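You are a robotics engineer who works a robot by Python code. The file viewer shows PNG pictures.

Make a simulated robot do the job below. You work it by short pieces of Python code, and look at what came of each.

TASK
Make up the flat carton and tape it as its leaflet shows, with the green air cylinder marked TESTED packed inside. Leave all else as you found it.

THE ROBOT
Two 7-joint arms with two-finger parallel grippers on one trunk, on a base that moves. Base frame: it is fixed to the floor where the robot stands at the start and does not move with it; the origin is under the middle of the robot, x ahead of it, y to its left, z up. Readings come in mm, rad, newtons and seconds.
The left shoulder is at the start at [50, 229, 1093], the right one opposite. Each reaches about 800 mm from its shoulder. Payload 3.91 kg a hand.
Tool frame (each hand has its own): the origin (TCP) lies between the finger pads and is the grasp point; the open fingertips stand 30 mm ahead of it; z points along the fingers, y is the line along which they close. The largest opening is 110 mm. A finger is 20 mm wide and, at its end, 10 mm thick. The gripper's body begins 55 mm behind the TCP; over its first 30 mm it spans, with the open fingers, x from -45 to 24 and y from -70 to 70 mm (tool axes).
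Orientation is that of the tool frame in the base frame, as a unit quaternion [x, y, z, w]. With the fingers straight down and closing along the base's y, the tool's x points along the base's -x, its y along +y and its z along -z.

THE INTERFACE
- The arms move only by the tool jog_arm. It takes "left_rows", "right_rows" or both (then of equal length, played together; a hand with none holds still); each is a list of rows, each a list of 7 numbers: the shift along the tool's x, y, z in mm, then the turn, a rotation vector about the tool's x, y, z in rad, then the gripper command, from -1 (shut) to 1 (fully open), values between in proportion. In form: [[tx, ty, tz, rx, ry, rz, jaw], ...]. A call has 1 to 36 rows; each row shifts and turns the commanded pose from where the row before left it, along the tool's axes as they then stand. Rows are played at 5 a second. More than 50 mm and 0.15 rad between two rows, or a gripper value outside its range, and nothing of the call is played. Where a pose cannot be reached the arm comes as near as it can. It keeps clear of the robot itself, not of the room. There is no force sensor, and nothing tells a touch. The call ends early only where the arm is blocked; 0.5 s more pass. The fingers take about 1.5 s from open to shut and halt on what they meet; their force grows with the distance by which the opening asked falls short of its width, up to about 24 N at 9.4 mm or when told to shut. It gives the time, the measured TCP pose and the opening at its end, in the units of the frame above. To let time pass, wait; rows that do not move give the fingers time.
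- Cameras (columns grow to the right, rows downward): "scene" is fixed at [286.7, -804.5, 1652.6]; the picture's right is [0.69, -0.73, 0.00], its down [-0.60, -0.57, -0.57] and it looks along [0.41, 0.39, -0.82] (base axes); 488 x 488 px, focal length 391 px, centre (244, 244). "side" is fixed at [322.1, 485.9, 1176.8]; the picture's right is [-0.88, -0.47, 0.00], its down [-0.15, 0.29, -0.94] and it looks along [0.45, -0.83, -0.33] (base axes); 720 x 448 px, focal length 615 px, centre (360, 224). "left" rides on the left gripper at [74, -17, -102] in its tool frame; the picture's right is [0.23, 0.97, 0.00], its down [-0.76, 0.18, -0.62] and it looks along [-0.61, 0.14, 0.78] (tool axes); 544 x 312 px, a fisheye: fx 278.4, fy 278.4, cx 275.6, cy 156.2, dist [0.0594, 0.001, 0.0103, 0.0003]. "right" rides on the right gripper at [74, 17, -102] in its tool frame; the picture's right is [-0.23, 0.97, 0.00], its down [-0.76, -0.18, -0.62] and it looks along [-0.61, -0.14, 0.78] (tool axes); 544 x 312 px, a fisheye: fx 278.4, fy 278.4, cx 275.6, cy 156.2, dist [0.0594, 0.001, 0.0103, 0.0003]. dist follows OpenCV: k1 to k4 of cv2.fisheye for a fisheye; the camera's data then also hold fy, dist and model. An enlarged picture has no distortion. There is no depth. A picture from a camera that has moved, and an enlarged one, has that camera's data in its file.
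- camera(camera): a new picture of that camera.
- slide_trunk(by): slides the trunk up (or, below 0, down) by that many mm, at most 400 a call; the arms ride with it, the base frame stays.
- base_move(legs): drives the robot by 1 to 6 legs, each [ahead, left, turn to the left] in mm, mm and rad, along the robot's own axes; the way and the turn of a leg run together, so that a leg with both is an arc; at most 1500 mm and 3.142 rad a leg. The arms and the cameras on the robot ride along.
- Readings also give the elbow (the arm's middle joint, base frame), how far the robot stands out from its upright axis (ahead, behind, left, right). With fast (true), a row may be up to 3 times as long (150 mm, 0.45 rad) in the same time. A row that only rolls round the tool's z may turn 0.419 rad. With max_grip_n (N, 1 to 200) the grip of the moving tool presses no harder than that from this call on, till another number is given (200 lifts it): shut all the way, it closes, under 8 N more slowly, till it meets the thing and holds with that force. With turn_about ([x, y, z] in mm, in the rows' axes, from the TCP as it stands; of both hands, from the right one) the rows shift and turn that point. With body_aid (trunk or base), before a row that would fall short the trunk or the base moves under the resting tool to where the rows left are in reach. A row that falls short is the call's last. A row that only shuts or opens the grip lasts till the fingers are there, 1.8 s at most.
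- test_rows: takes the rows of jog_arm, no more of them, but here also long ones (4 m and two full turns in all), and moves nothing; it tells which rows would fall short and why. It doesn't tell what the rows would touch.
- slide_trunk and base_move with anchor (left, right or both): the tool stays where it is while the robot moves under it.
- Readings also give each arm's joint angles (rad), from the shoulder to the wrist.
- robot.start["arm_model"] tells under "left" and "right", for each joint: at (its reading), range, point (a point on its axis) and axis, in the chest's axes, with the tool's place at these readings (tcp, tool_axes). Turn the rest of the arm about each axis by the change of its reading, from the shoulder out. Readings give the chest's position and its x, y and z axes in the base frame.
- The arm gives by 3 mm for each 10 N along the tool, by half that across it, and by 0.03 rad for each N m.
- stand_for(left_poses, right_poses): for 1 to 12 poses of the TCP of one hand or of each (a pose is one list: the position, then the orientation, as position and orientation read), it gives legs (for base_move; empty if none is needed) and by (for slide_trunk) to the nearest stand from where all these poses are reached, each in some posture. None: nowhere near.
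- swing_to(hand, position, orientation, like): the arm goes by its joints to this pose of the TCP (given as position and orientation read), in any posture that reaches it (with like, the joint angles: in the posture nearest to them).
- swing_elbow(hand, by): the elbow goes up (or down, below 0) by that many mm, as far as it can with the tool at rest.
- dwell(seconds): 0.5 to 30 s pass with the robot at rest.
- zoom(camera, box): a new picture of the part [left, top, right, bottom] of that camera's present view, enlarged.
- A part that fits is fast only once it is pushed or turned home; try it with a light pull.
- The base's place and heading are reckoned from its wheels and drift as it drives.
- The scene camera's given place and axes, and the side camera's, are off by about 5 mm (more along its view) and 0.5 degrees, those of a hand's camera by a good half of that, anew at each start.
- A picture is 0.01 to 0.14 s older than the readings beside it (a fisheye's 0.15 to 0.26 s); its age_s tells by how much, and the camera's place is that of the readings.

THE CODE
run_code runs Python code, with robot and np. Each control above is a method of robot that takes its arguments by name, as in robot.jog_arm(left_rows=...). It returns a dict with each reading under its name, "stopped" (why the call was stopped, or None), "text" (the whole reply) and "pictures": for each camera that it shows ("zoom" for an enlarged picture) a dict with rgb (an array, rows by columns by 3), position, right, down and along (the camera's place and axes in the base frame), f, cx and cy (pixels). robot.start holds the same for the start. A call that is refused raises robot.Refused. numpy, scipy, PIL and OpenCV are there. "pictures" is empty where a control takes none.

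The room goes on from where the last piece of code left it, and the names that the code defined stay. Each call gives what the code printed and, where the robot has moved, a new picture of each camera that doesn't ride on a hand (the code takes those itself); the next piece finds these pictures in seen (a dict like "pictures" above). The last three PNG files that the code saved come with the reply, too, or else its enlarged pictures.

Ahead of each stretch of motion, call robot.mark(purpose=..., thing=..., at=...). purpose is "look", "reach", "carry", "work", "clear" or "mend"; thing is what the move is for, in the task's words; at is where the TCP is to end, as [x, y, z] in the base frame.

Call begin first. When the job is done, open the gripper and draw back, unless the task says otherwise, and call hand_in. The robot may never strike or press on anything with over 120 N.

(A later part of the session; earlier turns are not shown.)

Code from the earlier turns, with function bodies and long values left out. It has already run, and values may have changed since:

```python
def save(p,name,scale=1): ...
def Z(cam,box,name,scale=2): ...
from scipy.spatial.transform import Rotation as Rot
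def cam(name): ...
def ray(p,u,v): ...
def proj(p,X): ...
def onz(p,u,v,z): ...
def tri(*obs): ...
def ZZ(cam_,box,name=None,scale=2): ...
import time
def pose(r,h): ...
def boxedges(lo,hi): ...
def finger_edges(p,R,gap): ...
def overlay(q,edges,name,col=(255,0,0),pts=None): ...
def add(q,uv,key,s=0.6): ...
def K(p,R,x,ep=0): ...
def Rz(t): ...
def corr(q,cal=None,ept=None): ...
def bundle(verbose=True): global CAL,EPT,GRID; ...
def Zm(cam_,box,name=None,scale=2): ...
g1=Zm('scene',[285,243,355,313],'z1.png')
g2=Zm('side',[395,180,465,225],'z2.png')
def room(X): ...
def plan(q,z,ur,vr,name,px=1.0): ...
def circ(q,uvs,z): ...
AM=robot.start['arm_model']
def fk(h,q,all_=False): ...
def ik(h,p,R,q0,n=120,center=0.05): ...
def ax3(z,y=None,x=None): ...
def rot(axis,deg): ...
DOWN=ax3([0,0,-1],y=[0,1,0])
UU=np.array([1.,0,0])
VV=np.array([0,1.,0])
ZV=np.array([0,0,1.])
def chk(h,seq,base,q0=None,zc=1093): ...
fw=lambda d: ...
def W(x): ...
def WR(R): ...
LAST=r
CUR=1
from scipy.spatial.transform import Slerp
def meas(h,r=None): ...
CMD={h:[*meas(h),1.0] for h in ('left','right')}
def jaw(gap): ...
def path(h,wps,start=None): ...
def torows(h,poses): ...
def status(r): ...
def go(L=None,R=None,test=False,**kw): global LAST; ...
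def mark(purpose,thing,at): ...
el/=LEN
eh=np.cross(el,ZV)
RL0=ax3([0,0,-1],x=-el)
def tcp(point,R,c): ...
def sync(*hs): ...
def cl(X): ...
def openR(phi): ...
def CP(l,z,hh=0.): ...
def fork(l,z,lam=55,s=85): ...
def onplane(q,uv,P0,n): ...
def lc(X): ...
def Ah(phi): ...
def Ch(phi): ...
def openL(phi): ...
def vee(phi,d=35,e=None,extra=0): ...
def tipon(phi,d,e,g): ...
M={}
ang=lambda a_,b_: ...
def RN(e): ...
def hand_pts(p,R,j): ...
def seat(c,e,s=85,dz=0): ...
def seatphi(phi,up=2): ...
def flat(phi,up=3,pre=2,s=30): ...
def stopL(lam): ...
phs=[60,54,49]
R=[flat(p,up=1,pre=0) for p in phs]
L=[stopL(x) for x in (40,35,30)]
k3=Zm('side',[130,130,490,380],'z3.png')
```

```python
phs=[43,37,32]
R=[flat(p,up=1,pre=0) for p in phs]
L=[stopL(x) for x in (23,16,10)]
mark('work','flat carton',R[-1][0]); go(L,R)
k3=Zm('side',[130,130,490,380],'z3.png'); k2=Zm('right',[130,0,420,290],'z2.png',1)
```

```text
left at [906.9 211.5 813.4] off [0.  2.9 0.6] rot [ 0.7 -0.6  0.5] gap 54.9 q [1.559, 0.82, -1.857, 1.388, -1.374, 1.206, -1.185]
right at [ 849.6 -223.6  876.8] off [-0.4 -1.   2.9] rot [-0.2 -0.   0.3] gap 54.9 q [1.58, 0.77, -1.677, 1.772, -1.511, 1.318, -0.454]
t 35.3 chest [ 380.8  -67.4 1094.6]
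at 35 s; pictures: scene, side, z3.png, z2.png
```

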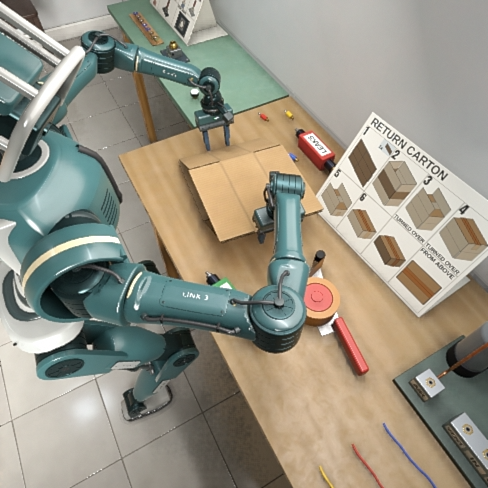

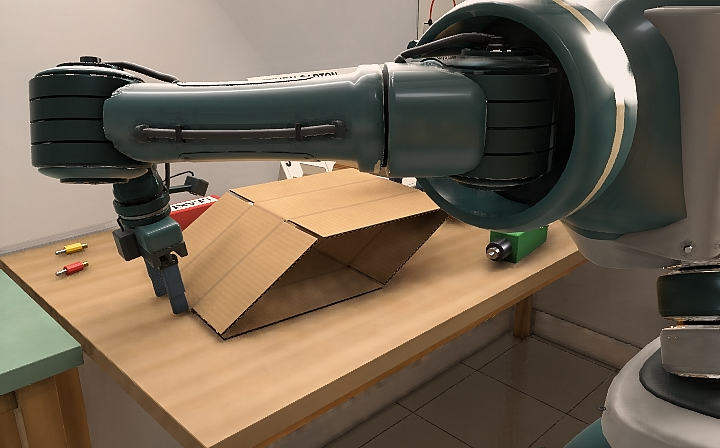

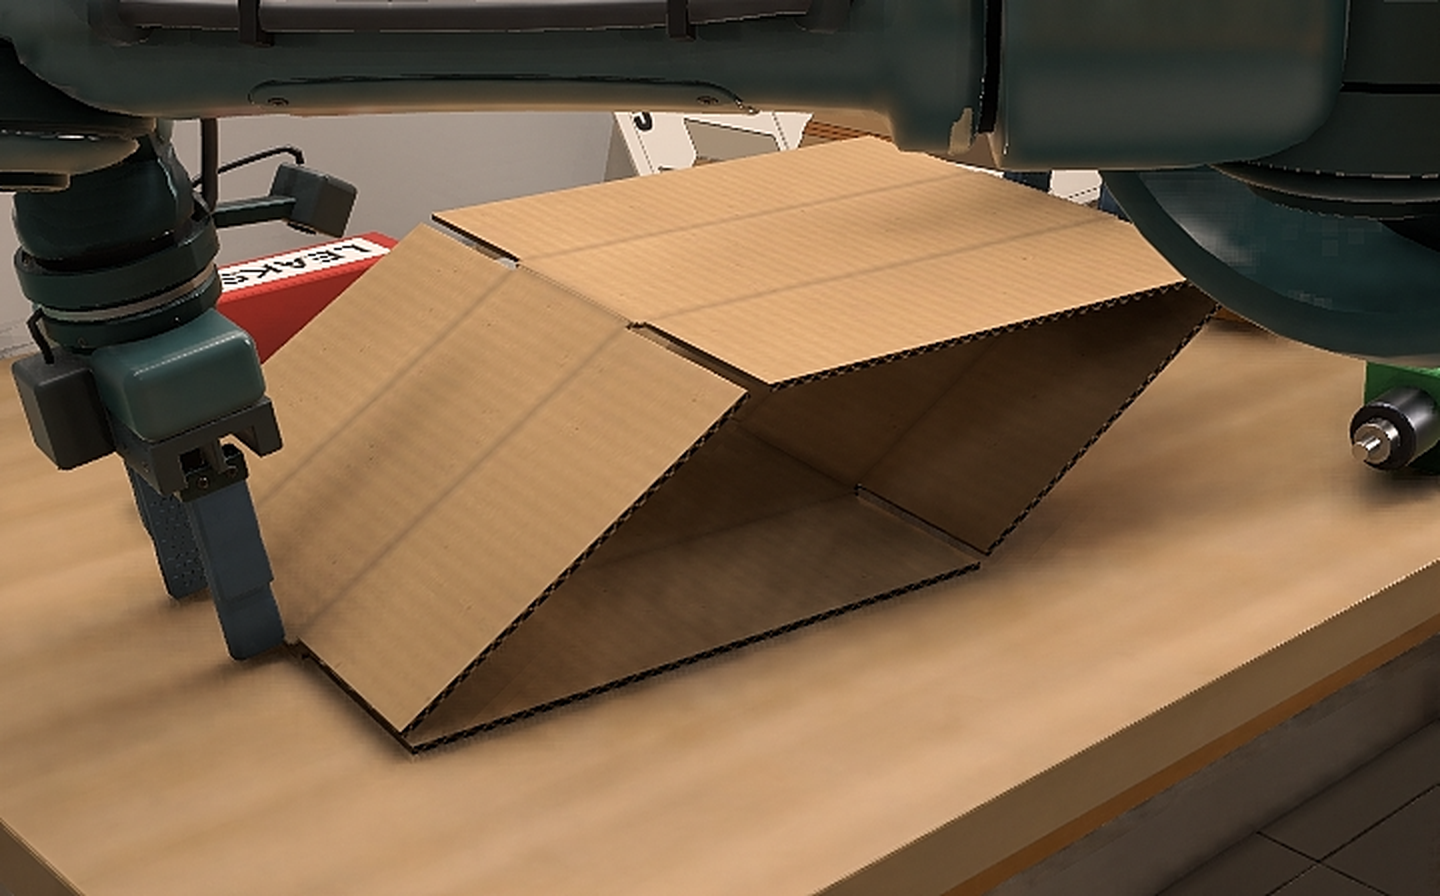

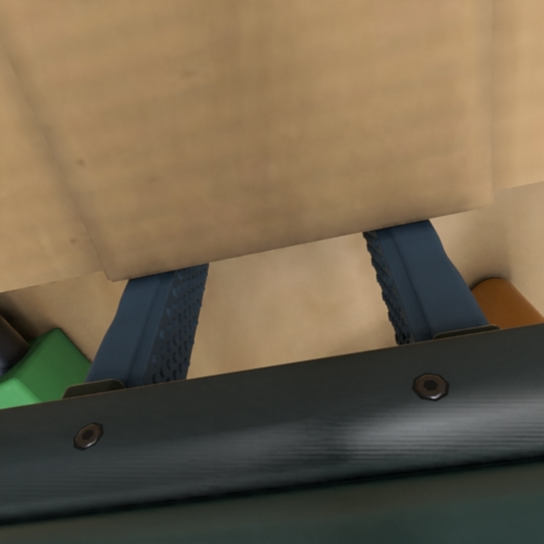

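```python
def rotv(ax,t):
    t=np.asarray(t,float)[...,None,None]; Kx=np.array([[0,-ax[2],ax[1]],[ax[2],0,-ax[0]],[-ax[1],ax[0],0]]); return np.eye(3)+np.sin(t)*Kx+(1-np.cos(t))*(Kx@Kx)
def dav(Q,a1,a2,a3):
    # Q=R(a1,t1)R(a2,t2)R(a3,t3), a2 normal to both; two branches
    lam=np.arctan2(np.cross(a1,a3)@a2,a1@a3); v=Q@a3; c=np.clip(v@a1,-1,1); out=[]
    for sgn in (1,-1):
        t2=sgn*np.arccos(c)-lam; w=rotv(a2,t2)@a3
        wp=w-(w@a1)[:,None]*a1; vp=v-(v@a1)[:,None]*a1
        t1=np.arctan2(np.cross(wp,vp)@a1,(wp*vp).sum(1))
        Rr_=np.swapaxes(rotv(a1,t1)@rotv(a2,t2),1,2)@Q; b_=Rr_@a2
        t3=np.arctan2(np.cross(a2,b_)@a3,b_@a2); out.append(np.stack([t1,t2,t3],1))
    return out
ARM={}
for h in('left','right'):
    m=AM[h]; ax=np.array(m['axis'],float); ax/=np.linalg.norm(ax,axis=1)[:,None]; pt=np.array(m['point'],float)
    S_=pt[1];E_=pt[3];W_=pt[5]; q4=np.linspace(.035,2.513,400); wv=E_-S_+rotv(ax[3],q4-m['at'][3])@(W_-E_)
    ARM[h]=dict(ax=ax,S=S_,E=E_,W=W_,q4=q4,wv=wv,dist=np.linalg.norm(wv,axis=1),at=np.array(m['at']),rg=np.array(m['range']),T=np.array(m['tool_axes']).T)
print(ARM['right']['dist'][[0,20,40,80,200,399]])
SW=np.linspace(-np.pi,np.pi,73)[:-1]
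def aik(h,p,R):
    A=ARM[h]; w=p-190*R[:,2]-A['S']; D_=np.linalg.norm(w); i0=A['dist'].argmax()
    if D_>A['dist'][i0] or D_<A['dist'][-1]: return None
    q4=np.interp(-D_,-A['dist'][i0:],A['q4'][i0:]); R4=rotv(A['ax'][3],q4-A['at'][3]); wr=A['E']-A['S']+R4@(A['W']-A['E'])
    u1=wr/np.linalg.norm(wr);u2=w/D_; n=np.cross(u1,u2); Q0=rotv(n/np.linalg.norm(n),np.arccos(np.clip(u1@u2,-1,1))); Q=rotv(u2,SW)@Q0
    Qw=np.swapaxes(Q@R4,1,2)@(R@A['T'].T); elb=A['S']+Q@(A['E']-A['S']); qs=[]
    mid=A['rg'].mean(1)
    for s_ in dav(Q,*A['ax'][:3]):
        for w_ in dav(Qw,*A['ax'][4:]):
            q=np.c_[s_,np.full(len(SW),q4-A['at'][3]),w_]+A['at']; q=(q-mid+np.pi)%(2*np.pi)-np.pi+mid; qs.append(q)
    q=np.concatenate(qs); elb=np.tile(elb,(4,1)); mg=np.minimum(q-A['rg'][:,0],A['rg'][:,1]-q); mg[:,3]=np.minimum(mg[:,3],q[:,3]-0.35)
    return q,elb,mg
def best(h,p,R,base,branch=True):
    Rb=Rz(np.radians(base[2])); o=np.array([base[0],base[1],base[3]]); s=aik(h,Rb.T@(np.array(p,float)-o),Rb.T@R)
    if s is None: return -1,None,None
    q,e,mg=s; m=mg.min(1)
    if branch: m=np.where((q[:,5]>0)&(q[:,1]<1.57+.9)&(q[:,2]<0.8),m,-1)
    sg=1 if h=='left' else -1; m=np.where(sg*e[:,1]>170,m,np.minimum(m,-0.1))
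    i=m.argmax(); return m[i],q[i],Rb@e[i]+o
BASE=(380,-68,0,1094)
for h in('left','right'):
    m,q,e=best(h,*meas(h),BASE); print(h,round(m,2),q.round(2).tolist(),e,LAST[h+'_joint angles']); print(fk(h,q)[0]+[380,-68,1094],meas(h)[0])
# gun frame: columns a (handle->roller), n (working face), s=n x a
def gunpose(roller,d,theta):
    t=np.radians(theta); a_=-d*np.cos(t)-ZV*np.sin(t); n_=d*np.sin(t)-ZV*np.cos(t); return np.array(roller,float),a_,n_,np.cross(n_,a_)
def guntool(G,beta,ga,gs=4):
    c,a_,n_,s_=G; b_=np.radians(beta); z=a_*np.sin(b_)-s_*np.cos(b_); x=a_*np.cos(b_)+s_*np.sin(b_)
    return c+ga*a_-37*n_+gs*s_,ax3(z,x=x)
def tapekeys(c,d,rim):
    c=np.array([c[0],c[1],0.]); return [gunpose(c+x*d+z*ZV,d,t) for x,z,t in ((-146,rim-52,86),(-140,rim+12,84),(-20,rim+12,70),(135,rim+12,35),(146,rim-52,35),(150,rim-52,65))]
t0=time.time(); res=[]
for beta,ga in((45,-205),(60,-242)):
  for psi in (-45,-30,-15,0,15):
    d=Rz(np.radians(psi))@(-VV)
    for du in (340,380,420):
      for dv in (-250,-200,-150,-100,-50,0,50):
        for zt in (1280,):
            ms=[best('right',*guntool(G,beta,ga),(0,0,0,zt))[0] for G in tapekeys((du,dv),d,970)]
            res.append((min(ms),beta,psi,du,dv,zt,np.round(ms,2).tolist()))
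res.sort(reverse=True)
for x in res[:25]: print(x)
print(time.time()-t0)
```

```text
[610.7 611.3 609.6 599.1 513.7 226.8]
left 0.77 [1.52, 0.83, -1.79, 1.39, -1.41, 1.24, -1.18] [ 652.2  377.6 1078. ] [1.559, 0.82, -1.857, 1.388, -1.374, 1.206, -1.185]
[906.8 211.5 813.4] [906.9 211.5 813.4]
right 0.75 [1.67, 0.75, -1.8, 1.76, -1.45, 1.25, -0.46] [ 669.2 -494.2 1113.8] [1.58, 0.77, -1.677, 1.772, -1.511, 1.318, -0.454]
[ 849.5 -223.6  876.8] [ 849.6 -223.6  876.8]
(np.float64(0.47308421104747156), 45, -45, 380, -200, 1280, [0.53, 0.49, 0.58, 0.47, 0.59, 0.47])
(np.float64(0.46083328789379463), 60, -30, 380, -150, 1280, [0.56, 0.51, 0.6, 0.48, 0.57, 0.46])
(np.float64(0.44959654480197386), 45, -30, 380, -100, 1280, [0.45, 0.45, 0.64, 0.53, 0.61, 0.51])
(np.float64(0.43012283924994144), 60, -30, 420, -150, 1280, [0.47, 0.43, 0.59, 0.49, 0.57, 0.59])
(np.float64(0.42816304668789495), 45, -30, 340, -150, 1280, [0.58, 0.54, 0.59, 0.43, 0.52, 0.48])
(np.float64(0.42001722965163957), 60, -15, 340, -100, 1280, [0.53, 0.54, 0.57, 0.42, 0.5, 0.49])
(np.float64(0.4167784664514489), 60, -45, 420, -250, 1280, [0.48, 0.42, 0.51, 0.44, 0.53, 0.58])
(np.float64(0.4118943479474684), 45, -30, 380, -150, 1280, [0.48, 0.44, 0.55, 0.41, 0.49, 0.56])
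(np.float64(0.40535545461310285), 60, -30, 420, -100, 1280, [0.41, 0.42, 0.63, 0.6, 0.67, 0.48])
(np.float64(0.3958914615265616), 60, -45, 420, -200, 1280, [0.5, 0.46, 0.62, 0.4, 0.48, 0.42])
(np.float64(0.39137878237519885), 60, -15, 380, -100, 1280, [0.46, 0.47, 0.57, 0.39, 0.46, 0.54])
(np.float64(0.3824890364620135), 45, -45, 380, -250, 1280, [0.47, 0.43, 0.49, 0.38, 0.46, 0.55])
(np.float64(0.3806157131878641), 60, -15, 340, -50, 1280, [0.38, 0.43, 0.6, 0.53, 0.61, 0.4])
(np.float64(0.37992212254201974), 45, -45, 340, -250, 1280, [0.55, 0.51, 0.59, 0.38, 0.47, 0.52])
(np.float64(0.37040124867946433), 45, -30, 340, -100, 1280, [0.57, 0.57, 0.58, 0.5, 0.59, 0.37])
(np.float64(0.3703402164073024), 60, -30, 340, -200, 1280, [0.6, 0.55, 0.5, 0.37, 0.46, 0.49])
(np.float64(0.37010483389597226), 60, -30, 380, -200, 1280, [0.53, 0.48, 0.49, 0.37, 0.44, 0.54])
(np.float64(0.36957165892519406), 45, -45, 420, -200, 1280, [0.38, 0.37, 0.56, 0.51, 0.59, 0.59])
(np.float64(0.3692868256681341), 45, -45, 340, -200, 1280, [0.61, 0.58, 0.52, 0.4, 0.53, 0.37])
(np.float64(0.35956387682425817), 60, -30, 420, -200, 1280, [0.47, 0.42, 0.49, 0.36, 0.42, 0.53])
(np.float64(0.3471254713350005), 60, -45, 380, -250, 1280, [0.54, 0.5, 0.6, 0.35, 0.45, 0.48])
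(np.float64(0.3469874723537303), 60, -30, 380, -100, 1280, [0.52, 0.53, 0.61, 0.52, 0.59, 0.35])
(np.float64(0.3444126665462288), 60, -15, 420, -100, 1280, [0.36, 0.36, 0.53, 0.35, 0.34, 0.44])
(np.float64(0.3433204071125515), 60, -30, 340, -150, 1280, [0.63, 0.59, 0.46, 0.43, 0.54, 0.34])
(np.float64(0.34045516659195973), 45, -45, 380, -150, 1280, [0.56, 0.54, 0.63, 0.42, 0.51, 0.34])
6.313298940658569
at 35 s; pictures: none, as the robot has not moved
```

```python
GA=np.array([0.157,0.988,0]);GA/=np.linalg.norm(GA);GN=np.cross(GA,ZV)
rc,_=tri((corr(g1),499,153),(corr(g2),244,191)); G0=(np.array([*room(rc)[:2],808.]),GA,GN,np.cross(GN,GA)); print(G0)
def tapekeys(c,d,rim):
    c=np.array([c[0],c[1],0.]); return [gunpose(c+x*d+z*ZV,d,t) for x,z,t in ((-146,rim-52,80),(-140,rim+12,76),(-20,rim+12,70),(135,rim+12,35),(146,rim-52,35),(150,rim-52,65))]
def holdL(c,psi,rim,X,Y,tilt):
    Xh=Rz(np.radians(psi))@VV; Yh=Rz(np.radians(psi))@UU; R=Rz(np.radians(psi))@fw(tilt)
    return tcp(np.array([c[0],c[1],rim])+X*Xh+Y*Yh,R,[10,0,30]),R
res=[]
for beta,ga,gs in((45,-205,9),(55,-240,5)):
  for psi in (-35,-25,-15):
    d=Rz(np.radians(psi))@(-VV)
    for c in ((790,-80),(830,-100)):
      for ub in (380,410):
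        for vb in (-68,-30,10):
          for zt in (1130,1200,1270):
            B=(ub,vb,0,zt)
            mp=best('right',*guntool(G0,beta,ga,gs),B)[0]
            if mp<0.1: continue
            m1=[best('right',*guntool(G,beta,ga,gs),B)[0] for G in tapekeys(c,d,970)]
            m2=[best('right',*guntool(G,beta,ga,gs),B)[0] for G in tapekeys(c,d,885)]
            ml=[best('left',*holdL(c,psi,rim,-20,Y,t),B)[0] for rim in(970,885) for Y,t in((8,40),(-50,40),(-15,20))]
            res.append((round(min(mp,*m1,*m2,*ml),2),beta,psi,c,B,round(mp,2),np.round(m1,2).tolist(),round(min(m2),2),round(min(ml),2)))
res.sort(reverse=True)
for x in res[:20]: print(*x)
```

```text
(array([ 934.4, -315.9,  808. ]), array([0.2, 1. , 0. ]), array([ 1. , -0.2,  0. ]), array([-0.,  0.,  1.]))
0.18 45 -15 (790, -80) (410, -30, 0, 1200) 0.18 [0.33, 0.33, 0.43, 0.27, 0.34, 0.36] 0.33 0.25
0.18 45 -25 (830, -100) (410, -30, 0, 1200) 0.18 [0.26, 0.26, 0.45, 0.36, 0.44, 0.42] 0.29 0.32
0.18 45 -35 (830, -100) (410, -30, 0, 1200) 0.18 [0.33, 0.39, 0.57, 0.49, 0.52, 0.53] 0.35 0.23
0.17 45 -25 (790, -80) (410, -30, 0, 1200) 0.18 [0.41, 0.43, 0.56, 0.44, 0.52, 0.5] 0.44 0.17
0.17 45 -35 (830, -100) (410, -30, 0, 1130) 0.49 [0.17, 0.2, 0.47, 0.44, 0.5, 0.48] 0.34 0.25
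0.17 45 -35 (790, -80) (380, -30, 0, 1130) 0.26 [0.22, 0.25, 0.53, 0.45, 0.42, 0.52] 0.38 0.17
0.15 45 -25 (790, -80) (410, -30, 0, 1130) 0.49 [0.31, 0.27, 0.44, 0.32, 0.41, 0.4] 0.42 0.15
0.14 45 -15 (790, -80) (410, -30, 0, 1130) 0.49 [0.21, 0.16, 0.3, 0.14, 0.23, 0.25] 0.29 0.23
0.14 45 -25 (790, -80) (410, 10, 0, 1130) 0.14 [0.33, 0.27, 0.38, 0.2, 0.3, 0.33] 0.36 0.28
0.14 45 -35 (830, -100) (410, 10, 0, 1130) 0.14 [0.24, 0.21, 0.4, 0.32, 0.41, 0.4] 0.4 0.36
0.14 45 -35 (830, -100) (410, -68, 0, 1200) 0.47 [0.14, 0.35, 0.63, 0.4, 0.42, 0.48] 0.18 0.16
0.14 45 -35 (790, -80) (410, 10, 0, 1130) 0.14 [0.42, 0.38, 0.51, 0.36, 0.44, 0.46] 0.41 0.21
0.12 45 -15 (830, -100) (410, -30, 0, 1200) 0.18 [0.12, 0.16, 0.32, 0.16, 0.23, 0.28] 0.24 0.37
0.12 45 -35 (790, -80) (410, -30, 0, 1200) 0.18 [0.5, 0.54, 0.67, 0.33, 0.35, 0.35] 0.35 0.12
0.1 45 -35 (790, -80) (410, -30, 0, 1130) 0.49 [0.42, 0.39, 0.58, 0.36, 0.34, 0.42] 0.33 0.1
0.09 45 -25 (830, -100) (410, 10, 0, 1130) 0.14 [0.14, 0.09, 0.27, 0.13, 0.22, 0.26] 0.28 0.39
0.06 45 -25 (790, -80) (410, -68, 0, 1200) 0.47 [0.3, 0.38, 0.6, 0.48, 0.51, 0.5] 0.31 0.06
0.04 55 -25 (790, -80) (410, -68, 0, 1130) 0.32 [0.28, 0.29, 0.51, 0.45, 0.43, 0.47] 0.36 0.04
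0.03 45 -15 (790, -80) (410, 10, 0, 1130) 0.14 [0.24, 0.18, 0.25, 0.03, 0.13, 0.19] 0.19 0.33
0.02 45 -35 (790, -80) (410, -68, 0, 1200) 0.47 [0.39, 0.49, 0.73, 0.23, 0.25, 0.31] 0.27 0.02
at 35 s; pictures: none, as the robot has not moved
```

```python
phs=[27,22,18]
R=[flat(p,up=1,pre=-2) for p in phs]
L=[stopL(x) for x in (6,3,0)]
mark('clear','flat carton',R[-1][0]); go(L,R)
k3=Zm('side',[130,130,490,380],'z3.png'); k2=Zm('right',[130,0,420,290],'z2.png',1)
```

```text
left at [905.4 204.7 812.8] off [-0.8  1.2  1.3] rot [ 0.8 -0.5  0.3] gap 54.9 q [1.607, 0.761, -1.922, 1.44, -1.515, 1.251, -1.031]
right at [ 846.3 -243.1  830.9] off [-1.3 -2.3  0.9] rot [-0.3 -0.1  0.2] gap 54.6 q [1.337, 0.977, -1.588, 1.772, -1.363, 0.963, -0.78]
t 36.3 chest [ 379.2  -67.9 1094.5]
at 36 s; pictures: scene, side, z3.png, z2.png
```

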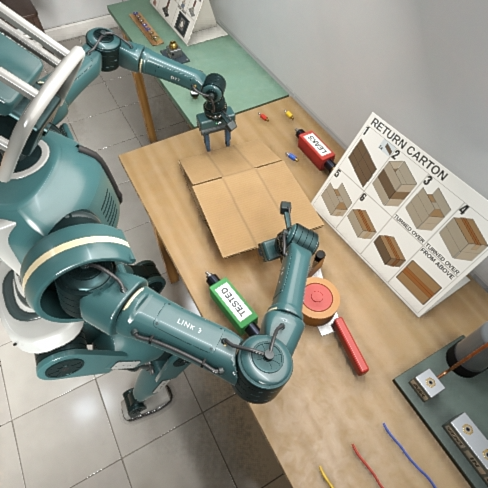

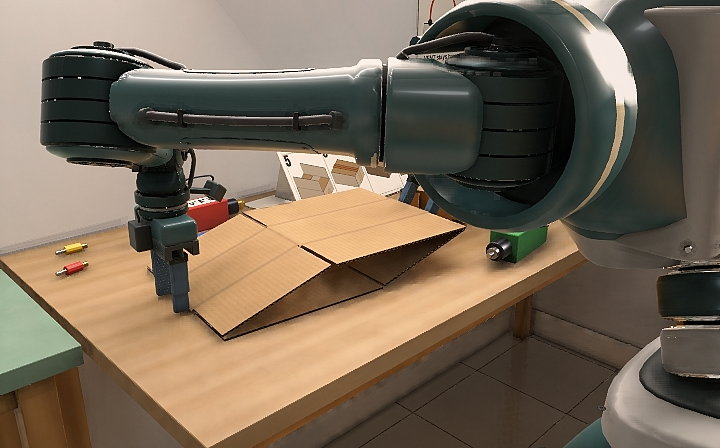

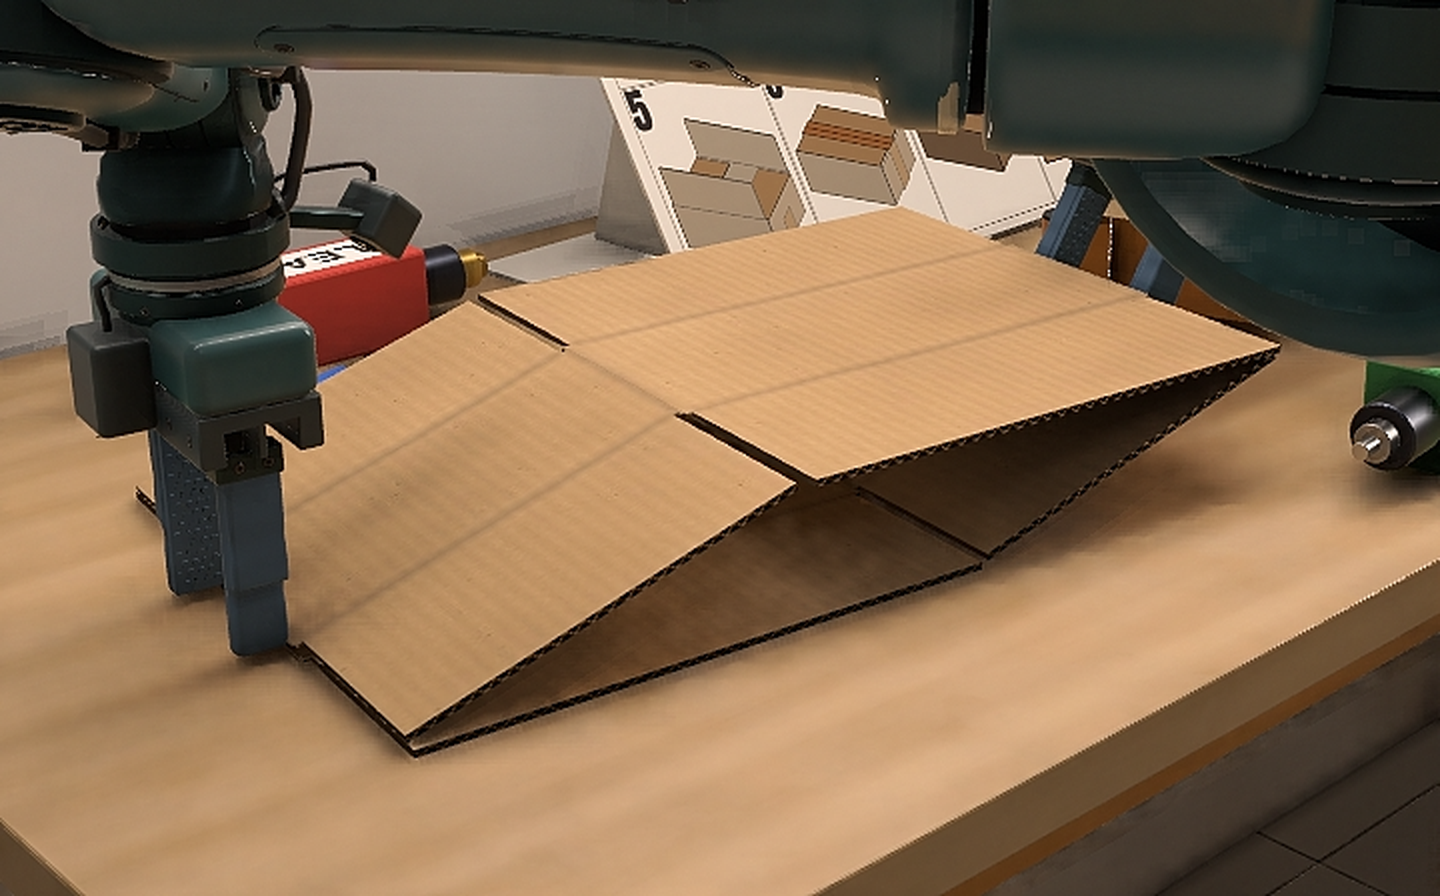

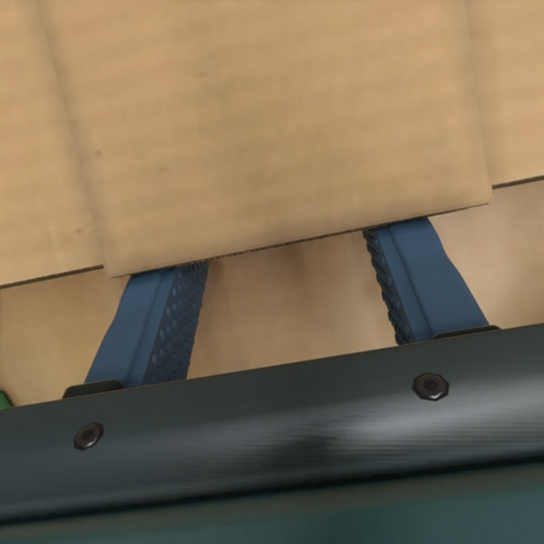

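```python
D1=cam('side'); D1['cam']='side'; D1['ep']=CUR
ax_=np.array([380,-68.])
for uv in ((607,425),(612,390),(640,350),(662,340),(658,295),(590,262),(570,238),(640,268)):
    o,d=ray(corr(D1),*uv); o=room(o); d=room(d); t=(ax_-o[:2])@d[:2]/(d[:2]@d[:2]); X=o+t*d; print(uv,'radius',np.linalg.norm(X[:2]-ax_).round(),'z',X[2].round(),(X[:2]-ax_).round())
def RG(yaw): y=np.radians(yaw); return ax3(el*np.sin(y)+eh*np.cos(y),y=ZV)
for nm,p,R_ in (('pre',CP(-290,858,-168),RG(58)),('mid',CP(-265,858,-145),RG(46)),('grip',CP(-245,858,-124),RG(35))):
    m,q,e=best('right',p,R_,BASE); print(nm,round(m,2),q.round(2).tolist(),'elbow',e,'wrist',p-190*R_[:,2], 'cam',p+R_@[90,17,-110])
print(RG(35))
```

```text
(607, 425) radius 14.0 z 714.0 [13.  5.]
(612, 390) radius 15.0 z 762.0 [14.  5.]
(640, 350) radius 7.0 z 820.0 [-6. -2.]
(662, 340) radius 26.0 z 837.0 [-25.  -7.]
(658, 295) radius 15.0 z 888.0 [-14.  -4.]
(590, 262) radius 56.0 z 914.0 [51. 22.]
(570, 238) radius 79.0 z 939.0 [71. 34.]
(640, 268) radius 6.0 z 914.0 [6. 2.]
pre 0.23 [1.19, 0.66, -2.25, 2.28, 2.03, 1.09, 0.45] elbow [ 662.5 -474.   988.5] wrist [ 579.8 -216.   858. ] cam [561.3 -97.  875. ]
mid 0.3 [1.21, 0.44, -2.24, 2.22, 2.26, 1.4, 0.38] elbow [ 693.9 -415.   980.3] wrist [ 578.1 -165.9  858. ] cam [584.7 -45.7 875. ]
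grip 0.39 [1.16, 0.3, -2.14, 2.12, 2.41, 1.58, 0.31] elbow [ 701.2 -373.4  963.1] wrist [ 581.7 -118.3  858. ] cam [611.1  -1.5 875. ]
[[-0.5  0.   0.9]
 [ 0.9  0.   0.5]
 [ 0.   1.   0. ]]
at 36 s; pictures: none, as the robot has not moved
```

```python
def cands(h,p,R,base,zmin=880):
    Rb=Rz(np.radians(base[2])); o=np.array([base[0],base[1],base[3]]); s=aik(h,Rb.T@(np.array(p,float)-o),Rb.T@R)
    if s is None: return None
    q,e,mg=s; m=mg.min(1); sg=1 if h=='left' else -1; ew=e@Rb.T+o
    m=np.where((sg*e[:,1]>150)&(ew[:,2]>zmin),m,-1); return q,ew,m
def dp(h,poses,base,q0=None,step=0.45,show=True,zmin=880):
    C=[cands(h,p[0],p[1],base,zmin) for p in poses]
    if any(c is None for c in C):
        if show: print('out of reach at',[i for i,c in enumerate(C) if c is None])
        return -1
    val=C[0][2]+0.0; sm=val*1e-3; back=[]
    if q0 is not None: val=np.where(np.abs(C[0][0]-np.array(q0)).max(1)<step,val,-2)
    for i in range(1,len(C)):
        dq=np.abs(C[i][0][:,None]-C[i-1][0][None]).max(2); v=np.where(dq<step,np.minimum(val[None],C[i][2][:,None]),-2); sc=v+sm[None]-1e-3*dq
        b_=sc.argmax(1); val=v[np.arange(len(b_)),b_]; sm=sm[b_]+1e-3*(C[i][2]-dq[np.arange(len(b_)),b_]); back.append(b_)
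    j=(val+sm).argmax(); best_=val[j]; idx=[j]
    for b_ in back[::-1]: j=b_[j]; idx.append(j)
    idx=idx[::-1]
    if show:
        print('margin',round(best_,2))
        for i in sorted(set(np.linspace(0,len(C)-1,min(len(C),8)).astype(int))): print(' ',i,C[i][0][idx[i]].round(2).tolist(),'elbow',C[i][1][idx[i]].round(),round(C[i][2][idx[i]],2))
    return best_
def frame(psi): return Rz(np.radians(psi))@VV,Rz(np.radians(psi))@UU
def standup(pg,Rg,pend,psi,n=16):
    out=[]
    for t in np.linspace(0,1,n):
        g=90*t; R=Rz(np.radians((psi+7.5)*t))@rot(el,g)@Rg; p=pg+(pend-pg)*t; p[2]=max(pg[2],779+25*min(1,3*t)*(1-t**4)+265*np.sin(np.radians(g))+60*np.cos(np.radians(g))); out.append((p,R,-1.))
    return out
Xh,Yh=frame(-30); cen=np.array([810,-90,0.]); pend=cen+91*Yh+58*Xh+(779+265)*ZV
for yaw in (35,20):
  for B in (BASE,(300,-68,0,1094),(330,-30,0,1150),(380,-68,0,1200)):
    su=standup(CP(-245,858,-124),RG(yaw),pend,-30); print(yaw,B); dp('right',su,B)
print(su[-1][1])
```

```text
35 (380, -68, 0, 1094)
margin -0.1
  0 [1.28, 0.21, -2.26, 2.12, -0.65, -1.68, -2.71] elbow [ 720. -348.  995.] 0.29
  2 [1.64, 0.14, -2.28, 2.26, -0.17, -1.66, -2.42] elbow [ 739. -326. 1104.] 0.25
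  4 [1.99, 0.2, -2.18, 2.33, 0.25, -1.39, -2.26] elbow [ 716. -341. 1208.] 0.18
  6 [2.19, 0.31, -2.1, 2.27, 0.62, -1.07, -2.31] elbow [ 680. -374. 1262.] 0.24
  8 [2.19, 0.43, -1.97, 2.14, 0.99, -0.94, -2.57] elbow [ 670. -409. 1256.] 0.38
  10 [2.09, 0.5, -1.81, 1.97, 1.31, -0.96, -2.83] elbow [ 677. -428. 1229.] 0.18
  12 [1.92, 0.52, -1.61, 1.81, 1.5, -1.07, -2.99] elbow [ 692. -434. 1189.] 0.02
  15 [1.61, 0.48, -1.28, 1.56, 1.57, -1.26, -3.1] elbow [ 713. -424. 1109.] -0.1
35 (300, -68, 0, 1094)
margin -0.2
  0 [1.35, 0.28, -2.19, 1.95, -0.6, -1.42, -2.62] elbow [ 642. -367. 1015.] 0.37
  2 [1.54, 0.33, -2.11, 2.06, -0.24, -1.32, -2.59] elbow [ 649. -380. 1074.] 0.41
  4 [1.87, 0.33, -2.11, 2.09, 0.21, -1.14, -2.46] elbow [ 639. -380. 1172.] 0.42
  6 [2.09, 0.34, -2.1, 2.01, 0.62, -0.89, -2.51] elbow [ 613. -385. 1233.] 0.46
  8 [2.59, -0.04, -2.61, 1.85, 0.81, -0.22, -1.99] elbow [ 527. -274. 1348.] -0.04
  10 [2.63, -0.14, -2.77, 1.66, 0.37, 0.19, -1.31] elbow [ 516. -246. 1351.] -0.2
  12 [2.47, 0.04, -2.62, 1.46, -0.2, 0.46, -0.78] elbow [ 557. -298. 1326.] -0.05
  15 [1.93, 0.31, -1.87, 1.13, -0.99, 0.98, -0.34] elbow [ 634. -374. 1195.] 0.7
35 (330, -30, 0, 1150)
margin -0.18
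  0 [1.09, 0.43, -2.14, 1.92, -0.87, -1.36, -2.65] elbow [ 631. -374. 1008.] 0.35
  2 [1.37, 0.43, -2.18, 2.09, -0.47, -1.36, -2.57] elbow [ 661. -373. 1082.] 0.38
  4 [1.68, 0.45, -2.16, 2.19, -0.03, -1.23, -2.47] elbow [ 666. -378. 1171.] 0.32
  6 [2.03, 0.42, -2.23, 2.17, 0.36, -0.96, -2.33] elbow [ 646. -370. 1266.] 0.34
  8 [2.48, 0.11, -2.6, 2.05, 0.44, -0.44, -1.77] elbow [ 584. -281. 1383.] -0.03
  10 [2.57, 0.0, -2.74, 1.89, 0.07, -0.04, -1.16] elbow [ 563. -252. 1401.] -0.18
  12 [2.43, 0.2, -2.59, 1.7, -0.62, 0.29, -0.5] elbow [ 593. -311. 1370.] -0.02
  15 [1.81, 0.51, -1.78, 1.4, -1.22, 0.92, -0.24] elbow [ 653. -394. 1212.] 0.78
35 (380, -68, 0, 1200)
margin 0.2
  0 [-0.4, -0.06, -0.54, 1.78, 0.12, 0.11, 1.21] elbow [ 327. -270.  908.] 0.35
  2 [-0.34, -0.07, -0.58, 2.0, -0.41, -0.34, 1.85] elbow [ 342. -263.  904.] 0.33
  4 [0.15, 0.23, -0.91, 2.17, -0.41, -1.03, 2.47] elbow [ 489. -352.  900.] 0.35
  6 [0.45, 0.23, -0.91, 2.21, -0.08, -1.38, 2.6] elbow [ 574. -352.  930.] 0.31
  8 [0.55, 0.11, -0.73, 2.15, 0.15, -1.6, 2.58] elbow [ 606. -319.  945.] 0.37
  10 [0.71, 0.1, -0.65, 2.03, 0.39, -1.72, 2.7] elbow [ 644. -317.  975.] 0.29
  12 [0.76, 0.03, -0.51, 1.88, 0.51, -1.8, 2.73] elbow [ 657. -298.  988.] 0.21
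  15 [0.82, 0.01, -0.39, 1.62, 0.69, -1.79, 2.8] elbow [ 668. -294. 1001.] 0.2
20 (380, -68, 0, 1094)
margin -0.13
  0 [1.08, 0.16, -2.08, 2.04, -0.64, -1.87, -2.9] elbow [ 698. -329.  940.] 0.1
  2 [1.33, 0.15, -1.99, 2.18, -0.17, -1.9, -2.77] elbow [ 729. -326. 1013.] 0.11
  4 [1.88, 0.1, -2.02, 2.24, 0.52, -1.66, -2.38] elbow [ 728. -310. 1181.] 0.28
  6 [2.15, 0.18, -1.98, 2.17, 0.91, -1.33, -2.42] elbow [ 692. -336. 1256.] 0.35
  8 [2.14, 0.3, -1.85, 2.02, 1.2, -1.25, -2.67] elbow [ 687. -370. 1252.] 0.34
  10 [2.04, 0.36, -1.7, 1.84, 1.41, -1.3, -2.87] elbow [ 696. -388. 1227.] 0.13
  12 [1.89, 0.37, -1.53, 1.65, 1.52, -1.41, -3.01] elbow [ 711. -391. 1188.] -0.01
  15 [1.62, 0.32, -1.22, 1.37, 1.54, -1.59, -3.13] elbow [ 730. -376. 1115.] -0.13
20 (300, -68, 0, 1094)
margin -1.0
  0 [1.71, -0.28, -2.58, 1.89, -3.02, 1.8, 1.07] elbow [ 645. -201. 1117.] -1.0
  2 [1.93, -0.16, -2.43, 2.0, -2.82, 1.54, 1.06] elbow [ 640. -234. 1187.] 0.04
  4 [2.07, 0.05, -2.23, 2.02, -2.58, 1.29, 0.85] elbow [ 628. -296. 1232.] 0.29
  6 [2.04, 0.23, -1.99, 1.92, -2.28, 1.2, 0.5] elbow [ 626. -350. 1226.] 0.58
  8 [1.95, 0.3, -1.76, 1.74, -2.02, 1.24, 0.21] elbow [ 631. -371. 1203.] 0.7
  10 [1.87, 0.3, -1.59, 1.53, -1.81, 1.32, 0.01] elbow [ 639. -369. 1183.] 0.69
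  12 [1.87, 0.25, -1.57, 1.28, -1.59, 1.34, -0.12] elbow [ 642. -356. 1184.] 0.66
  15 [1.81, 0.14, -1.59, 0.85, -1.29, 1.41, -0.33] elbow [ 651. -322. 1168.] 0.5
20 (330, -30, 0, 1150)
margin -1.0
  0 [1.52, -0.25, -2.7, 1.88, -3.13, 1.93, 1.12] elbow [ 677. -174. 1117.] -1.0
  2 [1.78, -0.17, -2.57, 2.05, -2.94, 1.69, 1.18] elbow [ 680. -195. 1198.] -0.07
  4 [2.0, 0.03, -2.39, 2.14, -2.74, 1.4, 1.04] elbow [ 668. -255. 1267.] 0.13
  6 [2.05, 0.26, -2.17, 2.1, -2.45, 1.19, 0.73] elbow [ 655. -324. 1280.] 0.4
  8 [1.99, 0.4, -1.95, 1.97, -2.13, 1.15, 0.41] elbow [ 650. -363. 1262.] 0.55
  10 [1.9, 0.45, -1.77, 1.78, -1.86, 1.19, 0.16] elbow [ 654. -375. 1240.] 0.73
  12 [1.89, 0.43, -1.75, 1.57, -1.59, 1.18, -0.0] elbow [ 656. -370. 1239.] 0.82
  15 [1.77, 0.37, -1.68, 1.21, -1.31, 1.27, -0.22] elbow [ 671. -352. 1208.] 0.74
20 (380, -68, 0, 1200)
margin -0.11
  0 [0.85, 0.15, -2.12, 1.71, -0.82, -1.72, -2.74] elbow [ 655. -328.  988.] 0.26
  2 [1.06, 0.17, -2.08, 1.93, -0.44, -1.76, -2.72] elbow [ 695. -333. 1041.] 0.25
  4 [1.49, 0.11, -2.12, 2.09, 0.14, -1.72, -2.45] elbow [ 738. -314. 1165.] 0.29
  6 [1.81, 0.14, -2.08, 2.12, 0.58, -1.45, -2.34] elbow [ 733. -323. 1265.] 0.39
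  8 [1.94, 0.24, -2.01, 2.05, 0.89, -1.23, -2.46] elbow [ 718. -352. 1301.] 0.46
  10 [2.02, 0.29, -2.0, 1.92, 1.22, -1.05, -2.64] elbow [ 706. -368. 1323.] 0.36
  12 [1.88, 0.37, -1.83, 1.75, 1.43, -1.11, -2.87] elbow [ 713. -390. 1286.] 0.13
  15 [1.58, 0.39, -1.51, 1.46, 1.56, -1.29, -3.11] elbow [ 725. -395. 1203.] -0.11
[[ 0.5  0.9  0.2]
 [ 0.8 -0.5  0.3]
 [ 0.3  0.  -0.9]]
at 36 s; pictures: none, as the robot has not moved
```

```python
_c=cands
def cands(h,p,R,base,zmin=880):
    r=_c(h,p,R,base,-1e9)
    if r is None: return None
    q,ew,m=r; ok=(q[:,5]>0)&((ew[:,2]>zmin)|(ew[:,0]<520)); return q,ew,np.where(ok,m,-1)
def standup(pg,Rg,pend,psi,p0=0,n=14):
    out=[]
    for t in np.linspace(0,1,n):
        g=p0+(90-p0)*t; R=Rz(np.radians((psi+7.5)*t))@rot(el,g)@Rg; p=pg+(pend-pg)*t; p[2]=max(pg[2],779+(25*min(1,3*t)*(1-t**4)+265*np.sin(np.radians(90*t))+60*np.cos(np.radians(90*t)))); out.append((p,R,-1.))
    return out
res=[]
for pit in (15,25,35):
 for yaw in (30,45):
  for ub in (380,300,230):
   for vb in (-68,-150):
    for zt in (1000,1094):
     B=(ub,vb,0,zt); su=standup(CP(-245,858,-124),RG(yaw),np.array([ub+440,-100,1044.]),-30,pit,10)
     res.append((round(dp('right',su,B,show=False,step=0.6),2),pit,yaw,B))
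for pit in (15,25,35):
    for x in sorted([r for r in res if r[1]==pit],reverse=True)[:5]: print(x)
    print([r for r in res if r[1]==pit and r[3][:2]==(380,-68)])
```

```text
(np.float64(0.05), 15, 30, (380, -68, 0, 1000))
(np.float64(0.03), 15, 30, (300, -150, 0, 1000))
(np.float64(0.02), 15, 30, (380, -150, 0, 1000))
(np.float64(0.0), 15, 45, (230, -68, 0, 1000))
(np.float64(0.0), 15, 30, (230, -150, 0, 1000))
[(np.float64(0.05), 15, 30, (380, -68, 0, 1000)), (np.float64(-0.23), 15, 30, (380, -68, 0, 1094)), (np.float64(-1.0), 15, 45, (380, -68, 0, 1000)), (np.float64(-1.0), 15, 45, (380, -68, 0, 1094))]
(np.float64(0.21), 25, 30, (380, -150, 0, 1000))
(np.float64(0.2), 25, 30, (300, -150, 0, 1000))
(np.float64(0.15), 25, 30, (230, -150, 0, 1000))
(np.float64(0.11), 25, 30, (380, -68, 0, 1000))
(np.float64(0.06), 25, 45, (230, -68, 0, 1000))
[(np.float64(0.11), 25, 30, (380, -68, 0, 1000)), (np.float64(-0.09), 25, 30, (380, -68, 0, 1094)), (np.float64(-1.0), 25, 45, (380, -68, 0, 1000)), (np.float64(-0.28), 25, 45, (380, -68, 0, 1094))]
(np.float64(0.32), 35, 30, (230, -150, 0, 1000))
(np.float64(0.31), 35, 30, (380, -150, 0, 1000))
(np.float64(0.31), 35, 30, (300, -150, 0, 1000))
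(np.float64(0.22), 35, 45, (230, -68, 0, 1000))
(np.float64(0.2), 35, 30, (230, -68, 0, 1000))
[(np.float64(0.13), 35, 30, (380, -68, 0, 1000)), (np.float64(-0.01), 35, 30, (380, -68, 0, 1094)), (np.float64(-0.09), 35, 45, (380, -68, 0, 1000)), (np.float64(-0.16), 35, 45, (380, -68, 0, 1094))]
at 36 s; pictures: none, as the robot has not moved
```

```python
for pit,yaw,B in ((15,30,(380,-68,0,1000)),(15,15,(380,-68,0,980)),(15,0,(380,-68,0,980)),(15,30,(230,-150,0,1000)),(15,-20,(380,-68,0,1000))):
    print(pit,yaw,B); dp('right',standup(CP(-245,858,-124),RG(yaw),np.array([B[0]+440,-100,1044.]),-30,pit,10),B,step=0.6)
```

```text
15 30 (380, -68, 0, 1000)
margin 0.05
  0 [2.16, -0.2, -2.33, 2.38, -2.81, 1.61, 1.21] elbow [ 687. -220. 1157.] 0.05
  1 [2.26, -0.01, -2.19, 2.41, -2.65, 1.4, 1.1] elbow [ 676. -279. 1189.] 0.1
  2 [2.36, 0.21, -2.03, 2.39, -2.37, 1.2, 0.89] elbow [ 653. -343. 1211.] 0.12
  3 [2.42, 0.35, -1.91, 2.3, -2.04, 1.07, 0.66] elbow [ 631. -386. 1219.] 0.21
  5 [2.28, 0.5, -1.64, 2.07, -1.6, 1.2, 0.31] elbow [ 645. -427. 1183.] 0.44
  6 [2.23, 0.52, -1.57, 1.96, -1.46, 1.26, 0.24] elbow [ 651. -433. 1171.] 0.55
  7 [2.23, 0.53, -1.58, 1.87, -1.32, 1.26, 0.2] elbow [ 650. -438. 1169.] 0.64
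  9 [2.12, 0.59, -1.57, 1.77, -1.16, 1.26, 0.19] elbow [ 660. -452. 1140.] 0.74
15 15 (380, -68, 0, 980)
margin 0.2
  0 [2.06, -0.17, -2.1, 2.29, -2.51, 1.81, 0.99] elbow [ 703. -228. 1112.] 0.2
  1 [2.26, -0.06, -2.01, 2.3, -2.27, 1.56, 0.95] elbow [ 674. -260. 1168.] 0.21
  2 [2.38, 0.1, -1.89, 2.25, -2.01, 1.39, 0.76] elbow [ 648. -310. 1201.] 0.26
  3 [2.42, 0.23, -1.79, 2.14, -1.76, 1.35, 0.53] elbow [ 636. -348. 1207.] 0.37
  5 [2.35, 0.33, -1.63, 1.87, -1.44, 1.46, 0.25] elbow [ 644. -380. 1189.] 0.55
  6 [2.37, 0.35, -1.65, 1.75, -1.28, 1.46, 0.17] elbow [ 640. -384. 1192.] 0.55
  7 [2.42, 0.35, -1.75, 1.65, -1.09, 1.42, 0.09] elbow [ 629. -385. 1201.] 0.55
  9 [2.3, 0.4, -1.76, 1.53, -0.93, 1.45, 0.07] elbow [ 651. -400. 1173.] 0.56
15 0 (380, -68, 0, 980)
margin -0.08
  0 [1.85, -0.19, -1.96, 2.13, -2.41, 2.08, 0.83] elbow [ 721. -219. 1056.] -0.08
  1 [2.18, -0.16, -1.93, 2.14, -2.04, 1.78, 0.88] elbow [ 683. -229. 1147.] 0.23
  2 [2.36, -0.04, -1.86, 2.08, -1.8, 1.6, 0.71] elbow [ 652. -266. 1195.] 0.36
  3 [2.46, 0.06, -1.82, 1.97, -1.57, 1.52, 0.5] elbow [ 630. -297. 1218.] 0.46
  5 [2.52, 0.15, -1.83, 1.7, -1.22, 1.53, 0.19] elbow [ 615. -323. 1228.] 0.45
  6 [2.52, 0.16, -1.86, 1.57, -1.07, 1.56, 0.08] elbow [ 615. -327. 1228.] 0.45
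  7 [2.55, 0.15, -1.96, 1.46, -0.89, 1.55, -0.03] elbow [ 609. -324. 1232.] 0.42
  9 [2.41, 0.2, -1.98, 1.33, -0.73, 1.62, -0.07] elbow [ 641. -340. 1204.] 0.39
15 30 (230, -150, 0, 1000)
margin 0.0
  0 [2.02, -0.18, -2.34, 1.76, -2.86, 1.12, 0.97] elbow [ 558. -309. 1120.] 0.0
  1 [2.07, -0.06, -2.18, 1.82, -2.65, 1.05, 0.81] elbow [ 556. -345. 1139.] 0.21
  2 [2.07, 0.08, -1.95, 1.84, -2.38, 1.06, 0.53] elbow [ 556. -386. 1142.] 0.48
  3 [2.06, 0.16, -1.75, 1.8, -2.12, 1.13, 0.34] elbow [ 554. -409. 1143.] 0.56
  5 [2.08, 0.21, -1.55, 1.68, -1.73, 1.26, 0.2] elbow [ 548. -424. 1151.] 0.61
  6 [2.14, 0.23, -1.55, 1.63, -1.54, 1.26, 0.19] elbow [ 538. -430. 1165.] 0.63
  7 [2.1, 0.25, -1.48, 1.59, -1.45, 1.32, 0.22] elbow [ 543. -437. 1155.] 0.65
  9 [2.04, 0.34, -1.47, 1.63, -1.27, 1.28, 0.32] elbow [ 545. -464. 1137.] 0.72
15 -20 (380, -68, 0, 1000)
margin -1.0
  0 [1.9, -0.4, -2.04, 1.85, -2.01, 2.12, 0.99] elbow [ 696. -160. 1083.] -1.0
  1 [2.01, -0.3, -1.93, 1.87, -1.87, 2.04, 0.86] elbow [ 696. -188. 1118.] -1.0
  2 [2.13, -0.19, -1.81, 1.83, -1.72, 1.99, 0.69] elbow [ 688. -220. 1155.] 0.02
  3 [2.42, -0.16, -1.9, 1.74, -1.4, 1.74, 0.5] elbow [ 634. -230. 1224.] 0.24
  5 [2.58, -0.12, -2.04, 1.5, -1.02, 1.67, 0.11] elbow [ 599. -243. 1255.] 0.28
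  6 [2.57, -0.1, -2.08, 1.37, -0.9, 1.73, -0.02] elbow [ 604. -247. 1253.] 0.28
  7 [2.57, -0.12, -2.18, 1.25, -0.74, 1.75, -0.14] elbow [ 605. -244. 1251.] 0.25
  9 [2.45, -0.1, -2.29, 1.1, -0.53, 1.83, -0.26] elbow [ 636. -252. 1228.] 0.18
at 36 s; pictures: none, as the robot has not moved
```

```python
Rg=rot(el,15)@RG(20); az=Rg[:,2]*[1,1,0]; az/=np.linalg.norm(az)
low=min((Rg@np.array([x,-65,30.]))[2] for x in(-10,10)); pg=CP(-240,785.5-low,-140+32); ppre=pg-72*az
print(lc(pg),lc(ppre),'lead tip h at pre',max(lc(ppre+Rg@np.array([x,y,30.]))[1] for x in(-10,10) for y in(-65,65,-55)))
sync()
p0=CMD['right'][0]
R=path('right',[(p0-10*el-14*ZV,RN(58),None,2),(p0-36*el-12*ZV,RN(60),None,2),(p0-45*el+45*ZV,RN(64),None,3),(CP(-400,960,-90),Slerp([0,1],Rot.from_matrix([RN(64),Rg]))([0.45]).as_matrix()[0],0.6,6),(ppre+140*ZV,Rg,1.0,7)])
p0=CMD['left'][0]; pLw=np.array([830,290,1130.])
L=path('left',[(p0+12*el+6*ZV,None,None,2),(p0+40*el+90*ZV,rot(ZV,-15)@RL0,None,4),(pLw,rot(ZV,-10)@DOWN,-1,12)])
dp('right',R,BASE,LAST['right_joint angles'])
go(L,R,test=True);
```

```text
[-240.  -108.   856.5] [-265.4 -175.4  856.5] lead tip h at pre -128.01842935289017
out of reach at [13, 14, 15, 16, 17, 18]
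left_rows 20 max step 27.1 0.113
right_rows 20 max step 30.6 0.103
right hand would fall short: row 14, 15, 16, 17, 18, 19, 20 (row 14: joint 4 at its end (1 is at the shoulder); short by 16.0 mm and 0.07 rad; no clear posture reaches the last pose from here; it does with the base -100.0 mm ahead and 0.0 to the left; it does with the tool turned by [0.052, 0.524, 0.052] rad about the base axes; with body_aid the robot looks for a place from which the rows are in reach)
at 36 s; pictures: scene, side
```

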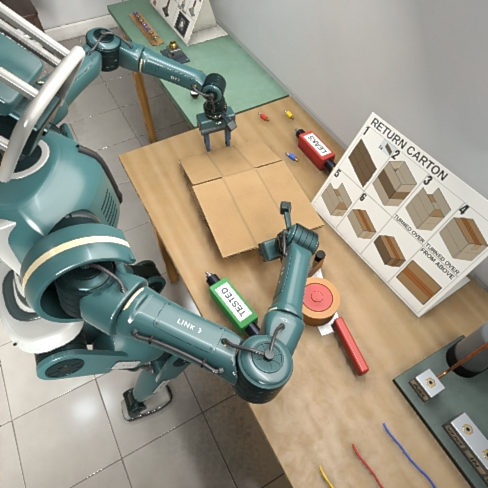

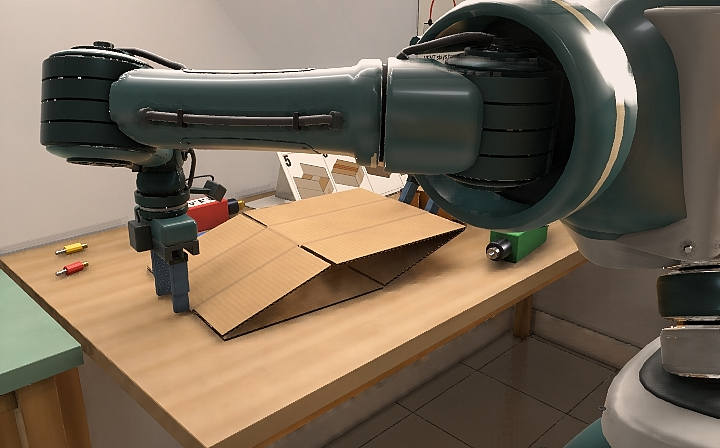

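```python
def gripplan(yaw,pit,l):
    Rg=rot(el,pit)@RG(yaw); az=Rg[:,2]*[1,1,0]; az/=np.linalg.norm(az)
    low=min((Rg@np.array([x,-65,30.]))[2] for x in(-10,10)); y=np.radians(yaw); dep=55*np.cos(y)-45*np.sin(y)-4
    pg=CP(l,785.5-low,-140+dep); lead=max(lc(pg+Rg@np.array([x,-55,30.]))[1] for x in(-10,10))
    return Rg,pg,pg-(lead+146)/(az@eh)*az
res=[]
for pit in (15,20):
 for yaw in (10,20,30):
  for l in (-225,-260):
   Rg,pg,ppre=gripplan(yaw,pit,l)
   for ub,vb in ((380,-68),(310,-68),(310,-130)):
    for zt in (930,980):
     B=(ub,vb,0,zt); su=[(ppre,Rg,1),((ppre+pg)/2,Rg,1)]+standup(pg,RG(yaw),np.array([ub+460,-100,1044.]),-30,pit,8)
     res.append((round(dp('right',su,B,show=False,step=0.7),2),pit,yaw,l,B))
res.sort(reverse=True)
for x in res[:8]: print(*x)
for x in [r for r in res if r[4][0]==380][:6]: print(*x)
```

```text
0.34 20 10 -225 (310, -68, 0, 930)
0.33 20 20 -225 (310, -130, 0, 930)
0.31 20 20 -260 (310, -130, 0, 930)
0.3 15 20 -260 (310, -130, 0, 930)
0.29 20 10 -225 (310, -68, 0, 980)
0.28 20 30 -225 (310, -130, 0, 930)
0.28 20 20 -260 (310, -130, 0, 980)
0.28 20 10 -260 (310, -130, 0, 930)
0.21 20 10 -225 (380, -68, 0, 930)
0.14 20 10 -260 (380, -68, 0, 980)
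0.13 20 20 -225 (380, -68, 0, 980)
0.11 20 10 -260 (380, -68, 0, 930)
0.1 20 20 -225 (380, -68, 0, 930)
0.1 15 10 -260 (380, -68, 0, 930)
at 36 s; pictures: none, as the robot has not moved
```

```python
Rg,pg,ppre=gripplan(14,19,-228)
p0=CMD['right'][0]; Rmid=Slerp([0,1],Rot.from_matrix([RN(64),Rg]))([0.5]).as_matrix()[0]
R=path('right',[(p0-10*el-14*ZV,RN(58),None,2),(p0-36*el-12*ZV,RN(60),None,2),(p0-45*el+45*ZV,RN(64),None,3),(CP(-340,1020,-70),Rmid,0.6,7)])
R2=path('right',[(ppre+185*ZV,Rg,1.0,7)],start=R[-1])
dp('right',R+R2,BASE,LAST['right_joint angles']); r=go(None,R+R2,test=True)
if 'every row' in r['text']:
    mark('clear','flat carton',R[-1][0]); go(None,R)
    k3=Zm('side',[130,170,490,380],'z3.png')
```

```text
margin 0.1
  0 [1.01, 0.94, -1.18, 1.75, -1.52, 1.14, -0.78] elbow [ 601. -537.  995.] 0.76
  2 [0.96, 0.97, -1.13, 1.75, -1.52, 1.16, -0.82] elbow [ 590. -543.  993.] 0.76
  5 [1.09, 1.03, -1.18, 1.79, -1.48, 1.24, -0.78] elbow [ 589. -553. 1020.] 0.72
  8 [1.37, 1.1, -1.36, 1.99, -1.55, 1.18, -0.6] elbow [ 586. -564. 1067.] 0.53
  11 [1.34, 0.93, -1.16, 2.24, -1.89, 1.37, -0.22] elbow [ 626. -535. 1057.] 0.27
  14 [1.56, 0.59, -1.3, 2.36, -2.16, 1.61, 0.16] elbow [ 698. -454. 1097.] 0.16
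  17 [1.78, 0.31, -1.55, 2.41, -2.34, 1.79, 0.46] elbow [ 725. -372. 1157.] 0.1
  20 [2.13, -0.07, -1.78, 2.35, -2.27, 1.86, 0.82] elbow [ 693. -255. 1254.] 0.15
right_rows 21 max step 45.1 0.09
right hand would fall short: row 21 (row 21: the arm would meet the robot's body; short by 15.0 mm and 0.07 rad; no clear posture reaches the last pose from here; it does with the base -71.0 mm ahead and 71.0 to the left; it does with the tool turned by [0.052, 0.262, 0.017] rad about the base axes; with body_aid the robot looks for a place from which the rows are in reach)
at 36 s; pictures: scene, side
```

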